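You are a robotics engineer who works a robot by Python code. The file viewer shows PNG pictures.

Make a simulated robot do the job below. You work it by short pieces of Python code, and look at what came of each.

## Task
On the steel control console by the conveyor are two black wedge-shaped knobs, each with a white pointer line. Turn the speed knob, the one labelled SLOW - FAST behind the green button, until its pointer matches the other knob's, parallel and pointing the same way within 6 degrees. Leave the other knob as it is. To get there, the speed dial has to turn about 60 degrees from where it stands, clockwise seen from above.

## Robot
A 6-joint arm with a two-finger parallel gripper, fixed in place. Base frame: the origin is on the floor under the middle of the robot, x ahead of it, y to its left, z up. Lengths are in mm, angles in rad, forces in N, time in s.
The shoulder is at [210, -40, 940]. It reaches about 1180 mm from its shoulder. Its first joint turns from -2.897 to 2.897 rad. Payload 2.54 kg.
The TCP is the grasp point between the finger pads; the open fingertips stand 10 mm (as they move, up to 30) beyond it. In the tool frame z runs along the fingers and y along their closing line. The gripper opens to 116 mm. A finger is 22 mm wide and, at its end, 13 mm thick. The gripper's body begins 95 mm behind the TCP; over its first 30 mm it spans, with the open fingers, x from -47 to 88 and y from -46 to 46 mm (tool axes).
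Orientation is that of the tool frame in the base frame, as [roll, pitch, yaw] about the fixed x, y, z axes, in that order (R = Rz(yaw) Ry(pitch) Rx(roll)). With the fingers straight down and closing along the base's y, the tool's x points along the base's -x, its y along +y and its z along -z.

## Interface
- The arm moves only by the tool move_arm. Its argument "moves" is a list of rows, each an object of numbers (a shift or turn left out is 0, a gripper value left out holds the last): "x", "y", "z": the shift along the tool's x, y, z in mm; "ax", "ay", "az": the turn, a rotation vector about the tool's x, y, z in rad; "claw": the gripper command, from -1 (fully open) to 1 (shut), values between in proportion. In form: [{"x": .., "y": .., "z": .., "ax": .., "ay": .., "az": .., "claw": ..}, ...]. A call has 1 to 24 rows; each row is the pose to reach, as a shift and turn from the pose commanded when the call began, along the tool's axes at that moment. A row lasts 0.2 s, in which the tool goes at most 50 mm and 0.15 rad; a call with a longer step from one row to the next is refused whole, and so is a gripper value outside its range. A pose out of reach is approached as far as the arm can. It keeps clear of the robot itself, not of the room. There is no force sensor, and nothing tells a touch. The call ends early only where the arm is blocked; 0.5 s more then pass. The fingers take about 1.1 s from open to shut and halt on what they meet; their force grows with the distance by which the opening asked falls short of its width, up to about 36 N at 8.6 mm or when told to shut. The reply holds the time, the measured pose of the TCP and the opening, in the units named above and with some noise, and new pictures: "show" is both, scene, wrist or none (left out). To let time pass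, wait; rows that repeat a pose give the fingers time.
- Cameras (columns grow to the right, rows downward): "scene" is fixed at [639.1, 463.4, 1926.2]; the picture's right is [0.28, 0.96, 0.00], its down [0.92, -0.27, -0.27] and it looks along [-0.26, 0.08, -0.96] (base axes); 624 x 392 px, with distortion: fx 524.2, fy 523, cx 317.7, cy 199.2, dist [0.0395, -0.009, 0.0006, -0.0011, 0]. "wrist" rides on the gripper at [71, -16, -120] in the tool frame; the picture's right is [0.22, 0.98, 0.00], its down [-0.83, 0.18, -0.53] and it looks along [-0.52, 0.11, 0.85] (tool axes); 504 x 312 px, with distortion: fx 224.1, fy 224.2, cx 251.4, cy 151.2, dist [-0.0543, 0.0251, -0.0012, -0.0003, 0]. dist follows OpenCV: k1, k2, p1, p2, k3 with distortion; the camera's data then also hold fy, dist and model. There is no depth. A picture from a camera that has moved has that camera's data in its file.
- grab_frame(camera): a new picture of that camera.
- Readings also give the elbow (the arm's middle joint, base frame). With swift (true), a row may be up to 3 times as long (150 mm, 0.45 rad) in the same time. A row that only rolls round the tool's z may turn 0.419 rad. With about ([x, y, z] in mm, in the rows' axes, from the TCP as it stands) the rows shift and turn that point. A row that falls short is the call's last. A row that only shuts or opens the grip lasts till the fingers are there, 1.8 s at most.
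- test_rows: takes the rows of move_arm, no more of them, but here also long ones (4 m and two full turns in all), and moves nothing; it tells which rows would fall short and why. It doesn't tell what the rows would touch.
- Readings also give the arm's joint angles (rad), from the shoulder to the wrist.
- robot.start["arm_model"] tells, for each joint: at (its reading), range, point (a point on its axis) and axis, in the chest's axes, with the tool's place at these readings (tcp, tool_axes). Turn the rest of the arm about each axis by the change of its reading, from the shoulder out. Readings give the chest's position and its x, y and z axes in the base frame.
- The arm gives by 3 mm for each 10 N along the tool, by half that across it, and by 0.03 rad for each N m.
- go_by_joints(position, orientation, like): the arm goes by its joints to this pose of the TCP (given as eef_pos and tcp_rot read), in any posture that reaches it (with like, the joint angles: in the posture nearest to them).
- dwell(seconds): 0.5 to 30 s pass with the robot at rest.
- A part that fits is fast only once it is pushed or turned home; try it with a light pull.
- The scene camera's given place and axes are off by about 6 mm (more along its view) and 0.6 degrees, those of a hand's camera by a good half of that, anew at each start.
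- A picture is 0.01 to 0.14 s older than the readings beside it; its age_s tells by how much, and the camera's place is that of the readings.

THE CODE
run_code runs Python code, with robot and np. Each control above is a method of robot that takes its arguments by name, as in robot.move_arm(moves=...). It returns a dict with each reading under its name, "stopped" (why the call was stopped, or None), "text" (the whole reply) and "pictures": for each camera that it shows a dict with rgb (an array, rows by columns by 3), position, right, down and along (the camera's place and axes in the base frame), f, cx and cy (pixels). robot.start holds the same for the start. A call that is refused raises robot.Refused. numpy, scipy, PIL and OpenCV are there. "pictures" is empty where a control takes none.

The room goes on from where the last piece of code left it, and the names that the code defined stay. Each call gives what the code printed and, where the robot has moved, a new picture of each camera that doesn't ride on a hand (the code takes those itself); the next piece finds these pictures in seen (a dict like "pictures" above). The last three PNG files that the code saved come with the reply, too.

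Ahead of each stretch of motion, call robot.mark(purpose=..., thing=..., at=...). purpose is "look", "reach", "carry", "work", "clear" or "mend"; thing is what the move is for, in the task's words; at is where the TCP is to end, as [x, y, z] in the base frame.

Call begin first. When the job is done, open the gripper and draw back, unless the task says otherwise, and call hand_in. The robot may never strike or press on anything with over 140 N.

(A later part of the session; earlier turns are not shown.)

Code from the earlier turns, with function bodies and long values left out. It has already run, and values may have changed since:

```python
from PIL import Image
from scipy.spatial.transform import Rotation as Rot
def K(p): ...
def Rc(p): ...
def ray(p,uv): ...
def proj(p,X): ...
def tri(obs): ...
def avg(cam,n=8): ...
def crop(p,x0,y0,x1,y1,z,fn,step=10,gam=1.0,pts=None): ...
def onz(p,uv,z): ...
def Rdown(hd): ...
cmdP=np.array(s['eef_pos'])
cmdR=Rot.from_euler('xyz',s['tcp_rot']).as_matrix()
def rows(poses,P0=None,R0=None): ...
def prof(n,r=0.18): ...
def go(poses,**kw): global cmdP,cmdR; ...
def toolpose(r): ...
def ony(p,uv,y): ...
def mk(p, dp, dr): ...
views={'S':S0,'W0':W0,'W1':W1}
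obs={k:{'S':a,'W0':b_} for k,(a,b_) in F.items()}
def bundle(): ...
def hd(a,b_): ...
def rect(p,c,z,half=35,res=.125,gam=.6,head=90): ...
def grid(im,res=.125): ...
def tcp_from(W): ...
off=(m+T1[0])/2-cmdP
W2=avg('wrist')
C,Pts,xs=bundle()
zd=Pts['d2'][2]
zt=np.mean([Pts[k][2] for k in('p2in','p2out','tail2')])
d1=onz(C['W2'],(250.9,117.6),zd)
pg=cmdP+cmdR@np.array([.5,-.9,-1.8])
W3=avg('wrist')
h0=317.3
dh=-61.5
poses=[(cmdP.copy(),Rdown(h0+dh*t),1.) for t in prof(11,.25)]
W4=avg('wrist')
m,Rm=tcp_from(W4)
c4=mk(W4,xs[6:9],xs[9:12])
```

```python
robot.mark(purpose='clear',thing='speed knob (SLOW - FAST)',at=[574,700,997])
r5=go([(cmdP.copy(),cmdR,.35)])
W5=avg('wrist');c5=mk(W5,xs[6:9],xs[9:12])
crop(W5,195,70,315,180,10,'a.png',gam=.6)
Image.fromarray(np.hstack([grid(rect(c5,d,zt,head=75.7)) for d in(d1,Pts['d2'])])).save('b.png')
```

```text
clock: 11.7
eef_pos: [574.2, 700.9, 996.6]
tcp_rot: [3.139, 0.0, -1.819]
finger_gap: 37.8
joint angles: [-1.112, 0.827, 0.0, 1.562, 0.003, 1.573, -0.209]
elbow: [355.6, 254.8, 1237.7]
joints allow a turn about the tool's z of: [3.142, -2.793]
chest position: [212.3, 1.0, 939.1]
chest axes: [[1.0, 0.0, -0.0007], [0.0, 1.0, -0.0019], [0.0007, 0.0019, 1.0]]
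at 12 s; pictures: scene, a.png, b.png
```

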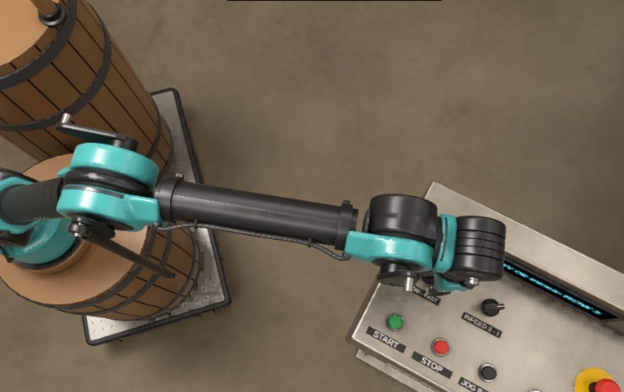

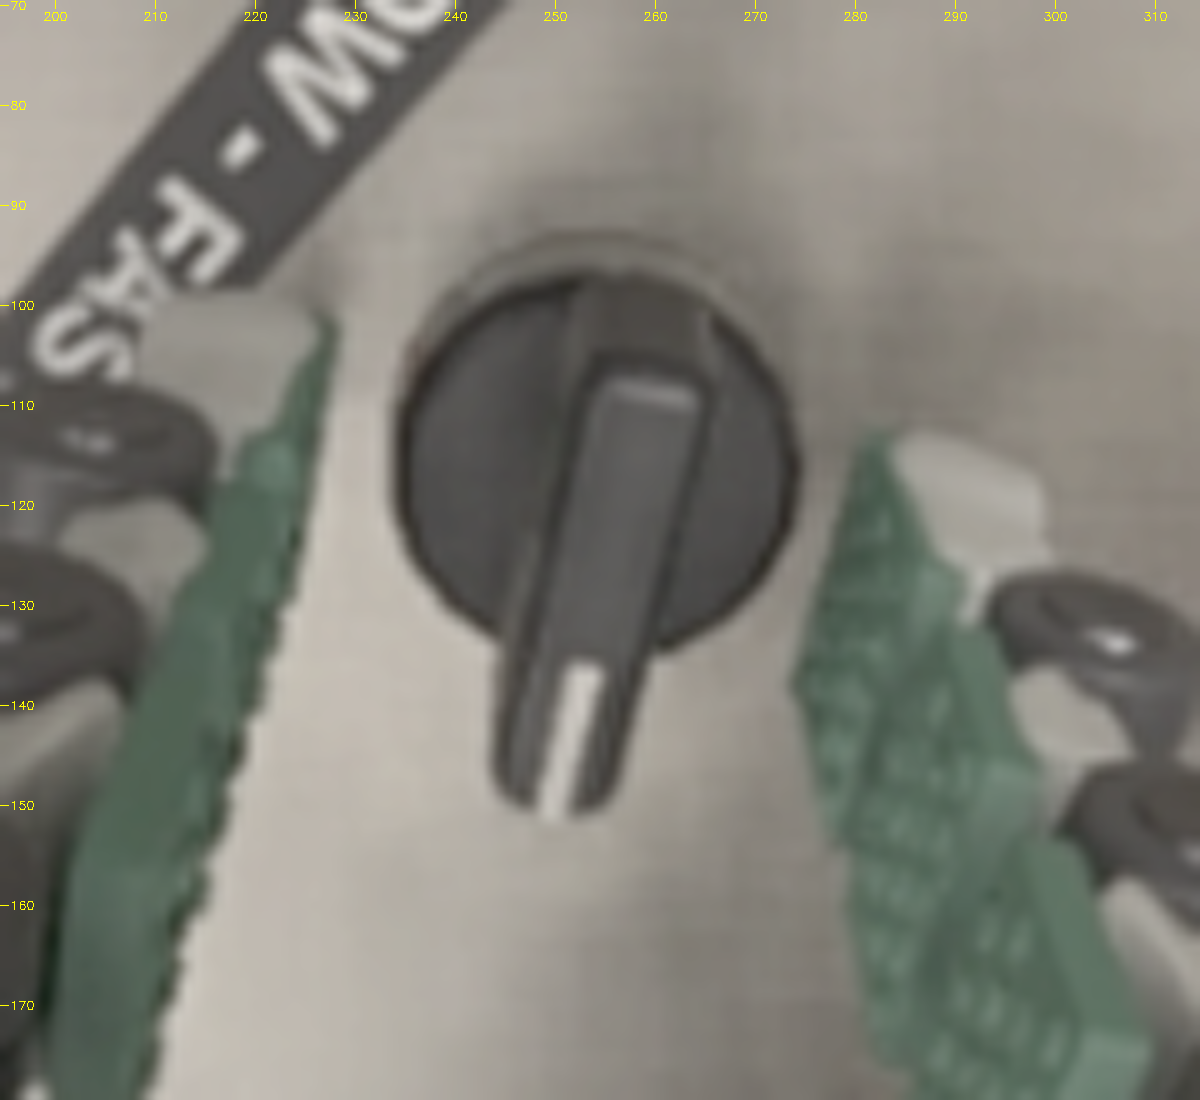

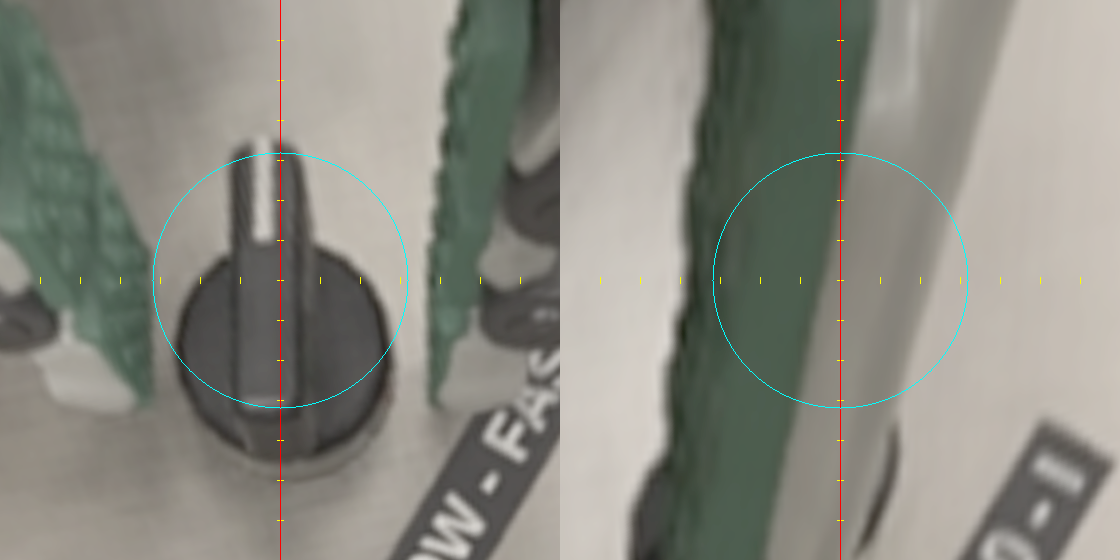

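```python
p0=cmdP.copy();p1=p0+[0,0,130];p2=np.array([555,660,1170.]);p3=np.array([500,560,1200.])
poses=[]
for t in prof(12,.25):
    p=(1-t)**3*p0+3*t*(1-t)**2*p1+3*t*t*(1-t)*p2+t**3*p3
    poses.append((p,cmdR,float(.35-1.35*np.clip((p[2]-1100)/85,0,1))))
print(robot.test_rows(moves=rows(poses))['text'])
robot.mark(purpose='clear',thing='speed knob (SLOW - FAST)',at=(p3+off).tolist())
r6=go(poses)
W6=avg('wrist');S6=avg('scene');c6=mk(W6,xs[6:9],xs[9:12]);s6=mk(S6,xs[0:3],xs[3:6])
crop(S6,375,245,525,392,8,'a.png',gam=.7)
Image.fromarray(np.vstack([np.hstack([grid(rect(c,d,zt,head=75.7)) for d in(d1,Pts['d2'])]) for c in(s6,c6)])).save('b.png')
def axis_angle(c,d):
    im=rect(c,d,zt,head=75.7,gam=1).astype(float).mean(2);ys=[];xs_=[]
    for y in range(int(280-15/.125),int(280-7/.125),4):
        row=im[y,280-24:280+16];w=np.clip(row-(row.min()+row.max())/2,0,None);xs_.append((w*np.arange(40)).sum()/w.sum());ys.append(y)
    return 75.7+np.degrees(np.arctan(np.polyfit(ys,xs_,1)[0]))
print('scene',axis_angle(s6,d1),axis_angle(s6,Pts['d2']),'other knob at start',axis_angle(C['S'],Pts['d2']))
print('close wrist',hd(onz(c5,(259.3,108),zt),onz(c5,(249.6,151.6),zt)),hd(onz(C['W2'],(85.8,80.8),zt),onz(C['W2'],(39.7,96.9),zt)))
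```

```text
every row is in reach
clock: 14.5
eef_pos: [498.7, 559.3, 1203.2]
tcp_rot: [3.137, 0.002, -1.819]
finger_gap: 116.3
joint angles: [-1.121, 0.419, 0.0, 1.306, 0.003, 1.569, -0.202]
elbow: [289.6, 123.5, 1347.6]
joints allow a turn about the tool's z of: [3.142, -2.793]
chest position: [212.1, 0.4, 939.2]
chest axes: [[1.0, 0.0, -0.0007], [0.0, 1.0, -0.0013], [0.0007, 0.0013, 1.0]]
scene 76.47789792281777 74.76465813641462 other knob at start 74.73970581950137
close wrist 77.19042510256078 76.09921390323385
at 14 s; pictures: scene, a.png, b.png
```

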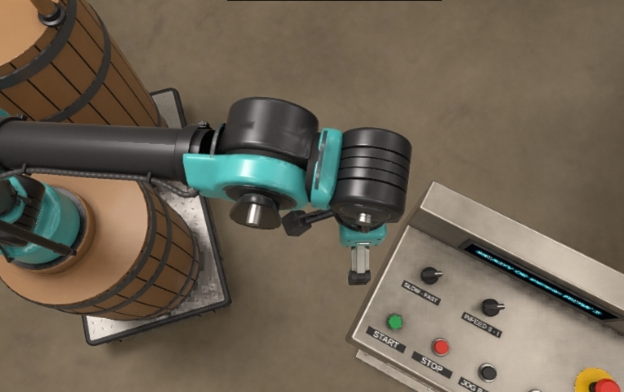

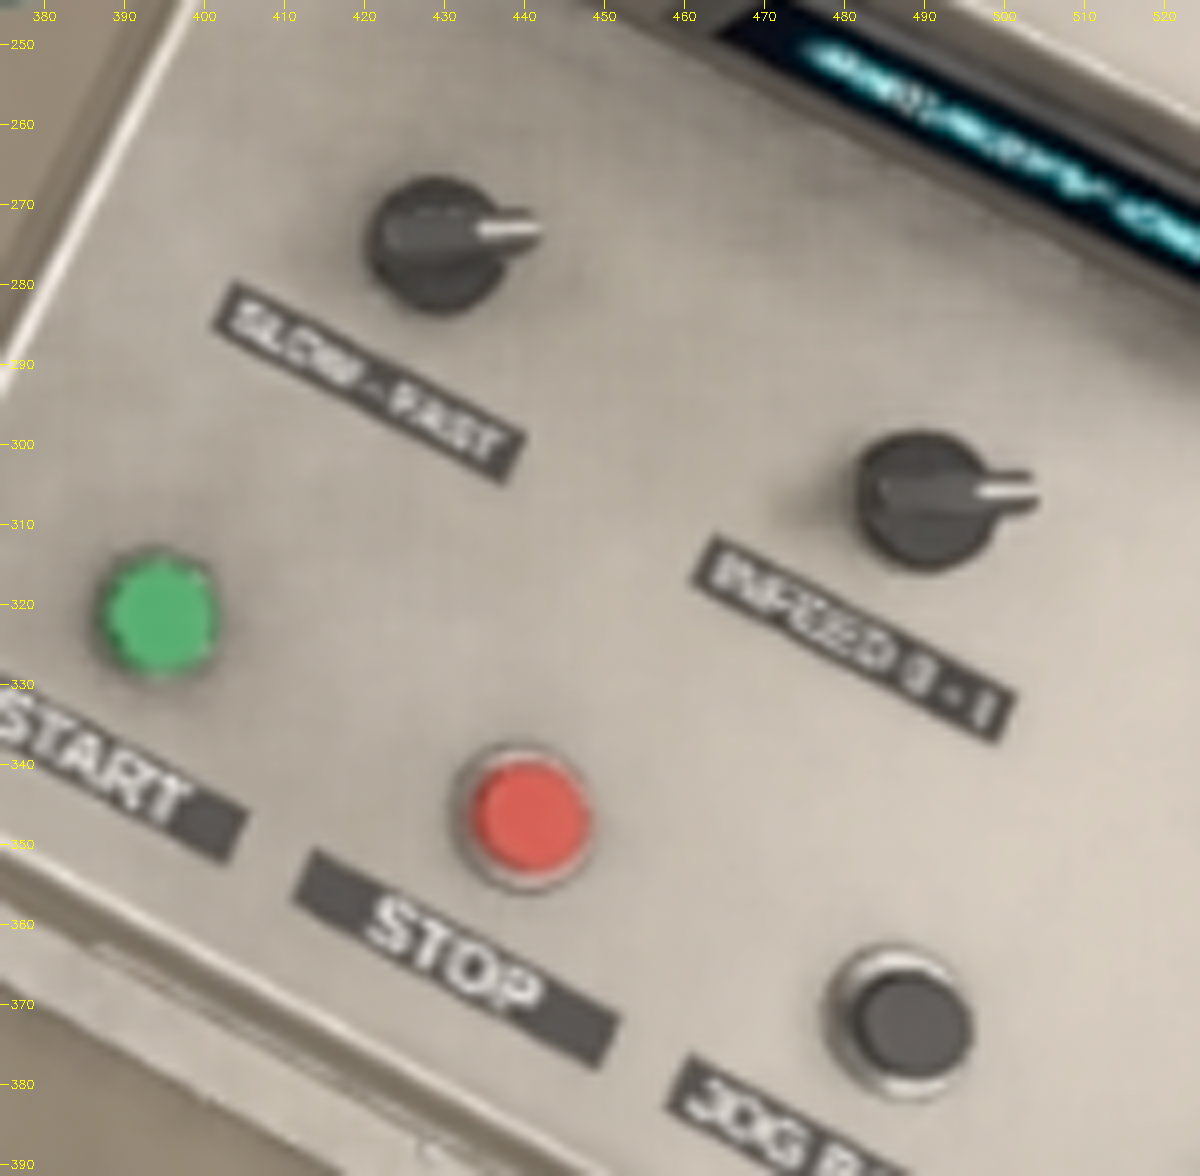

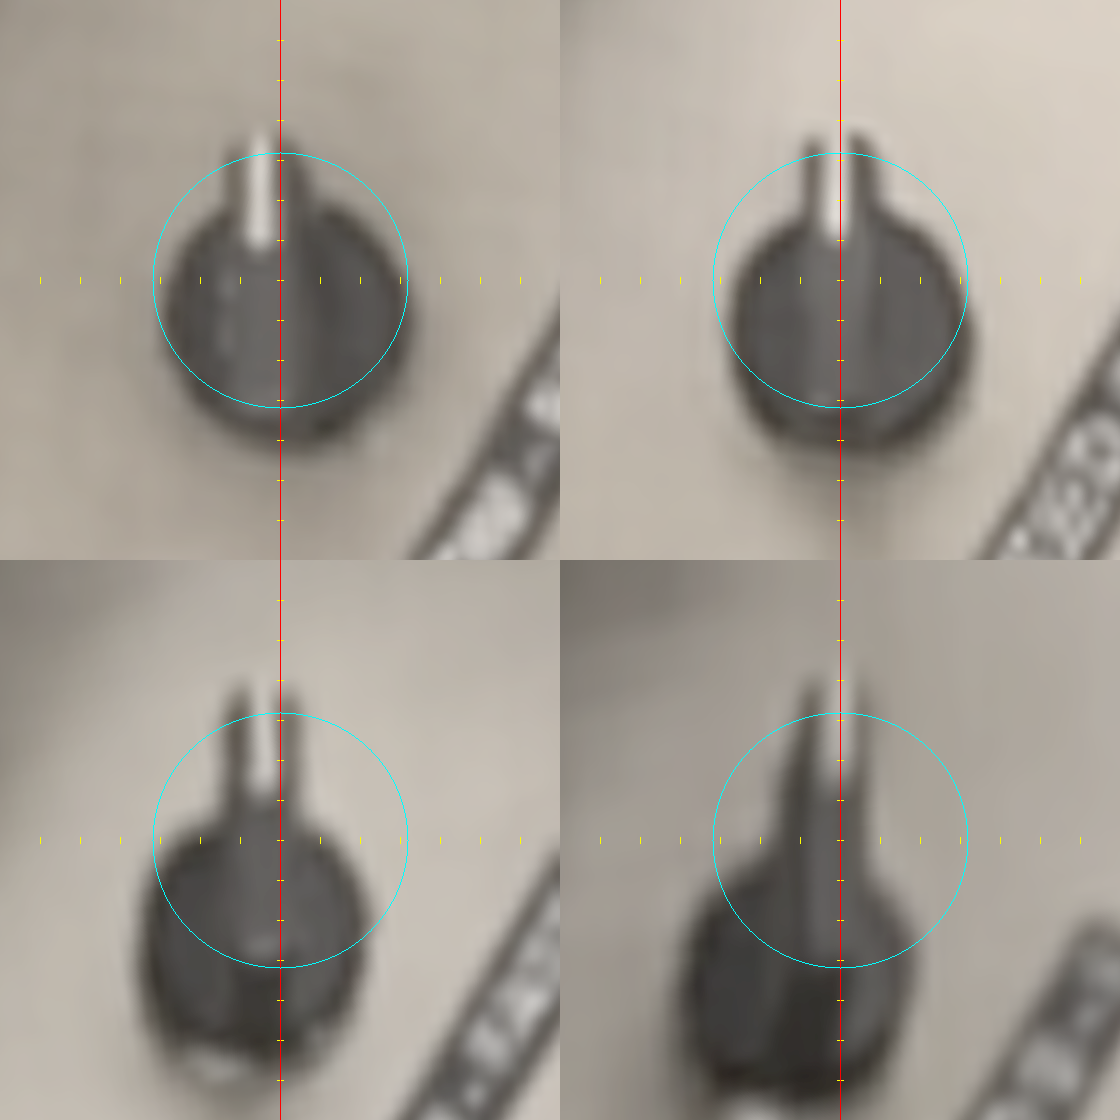

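Request:
hand_in()

```text
Handed in.
```

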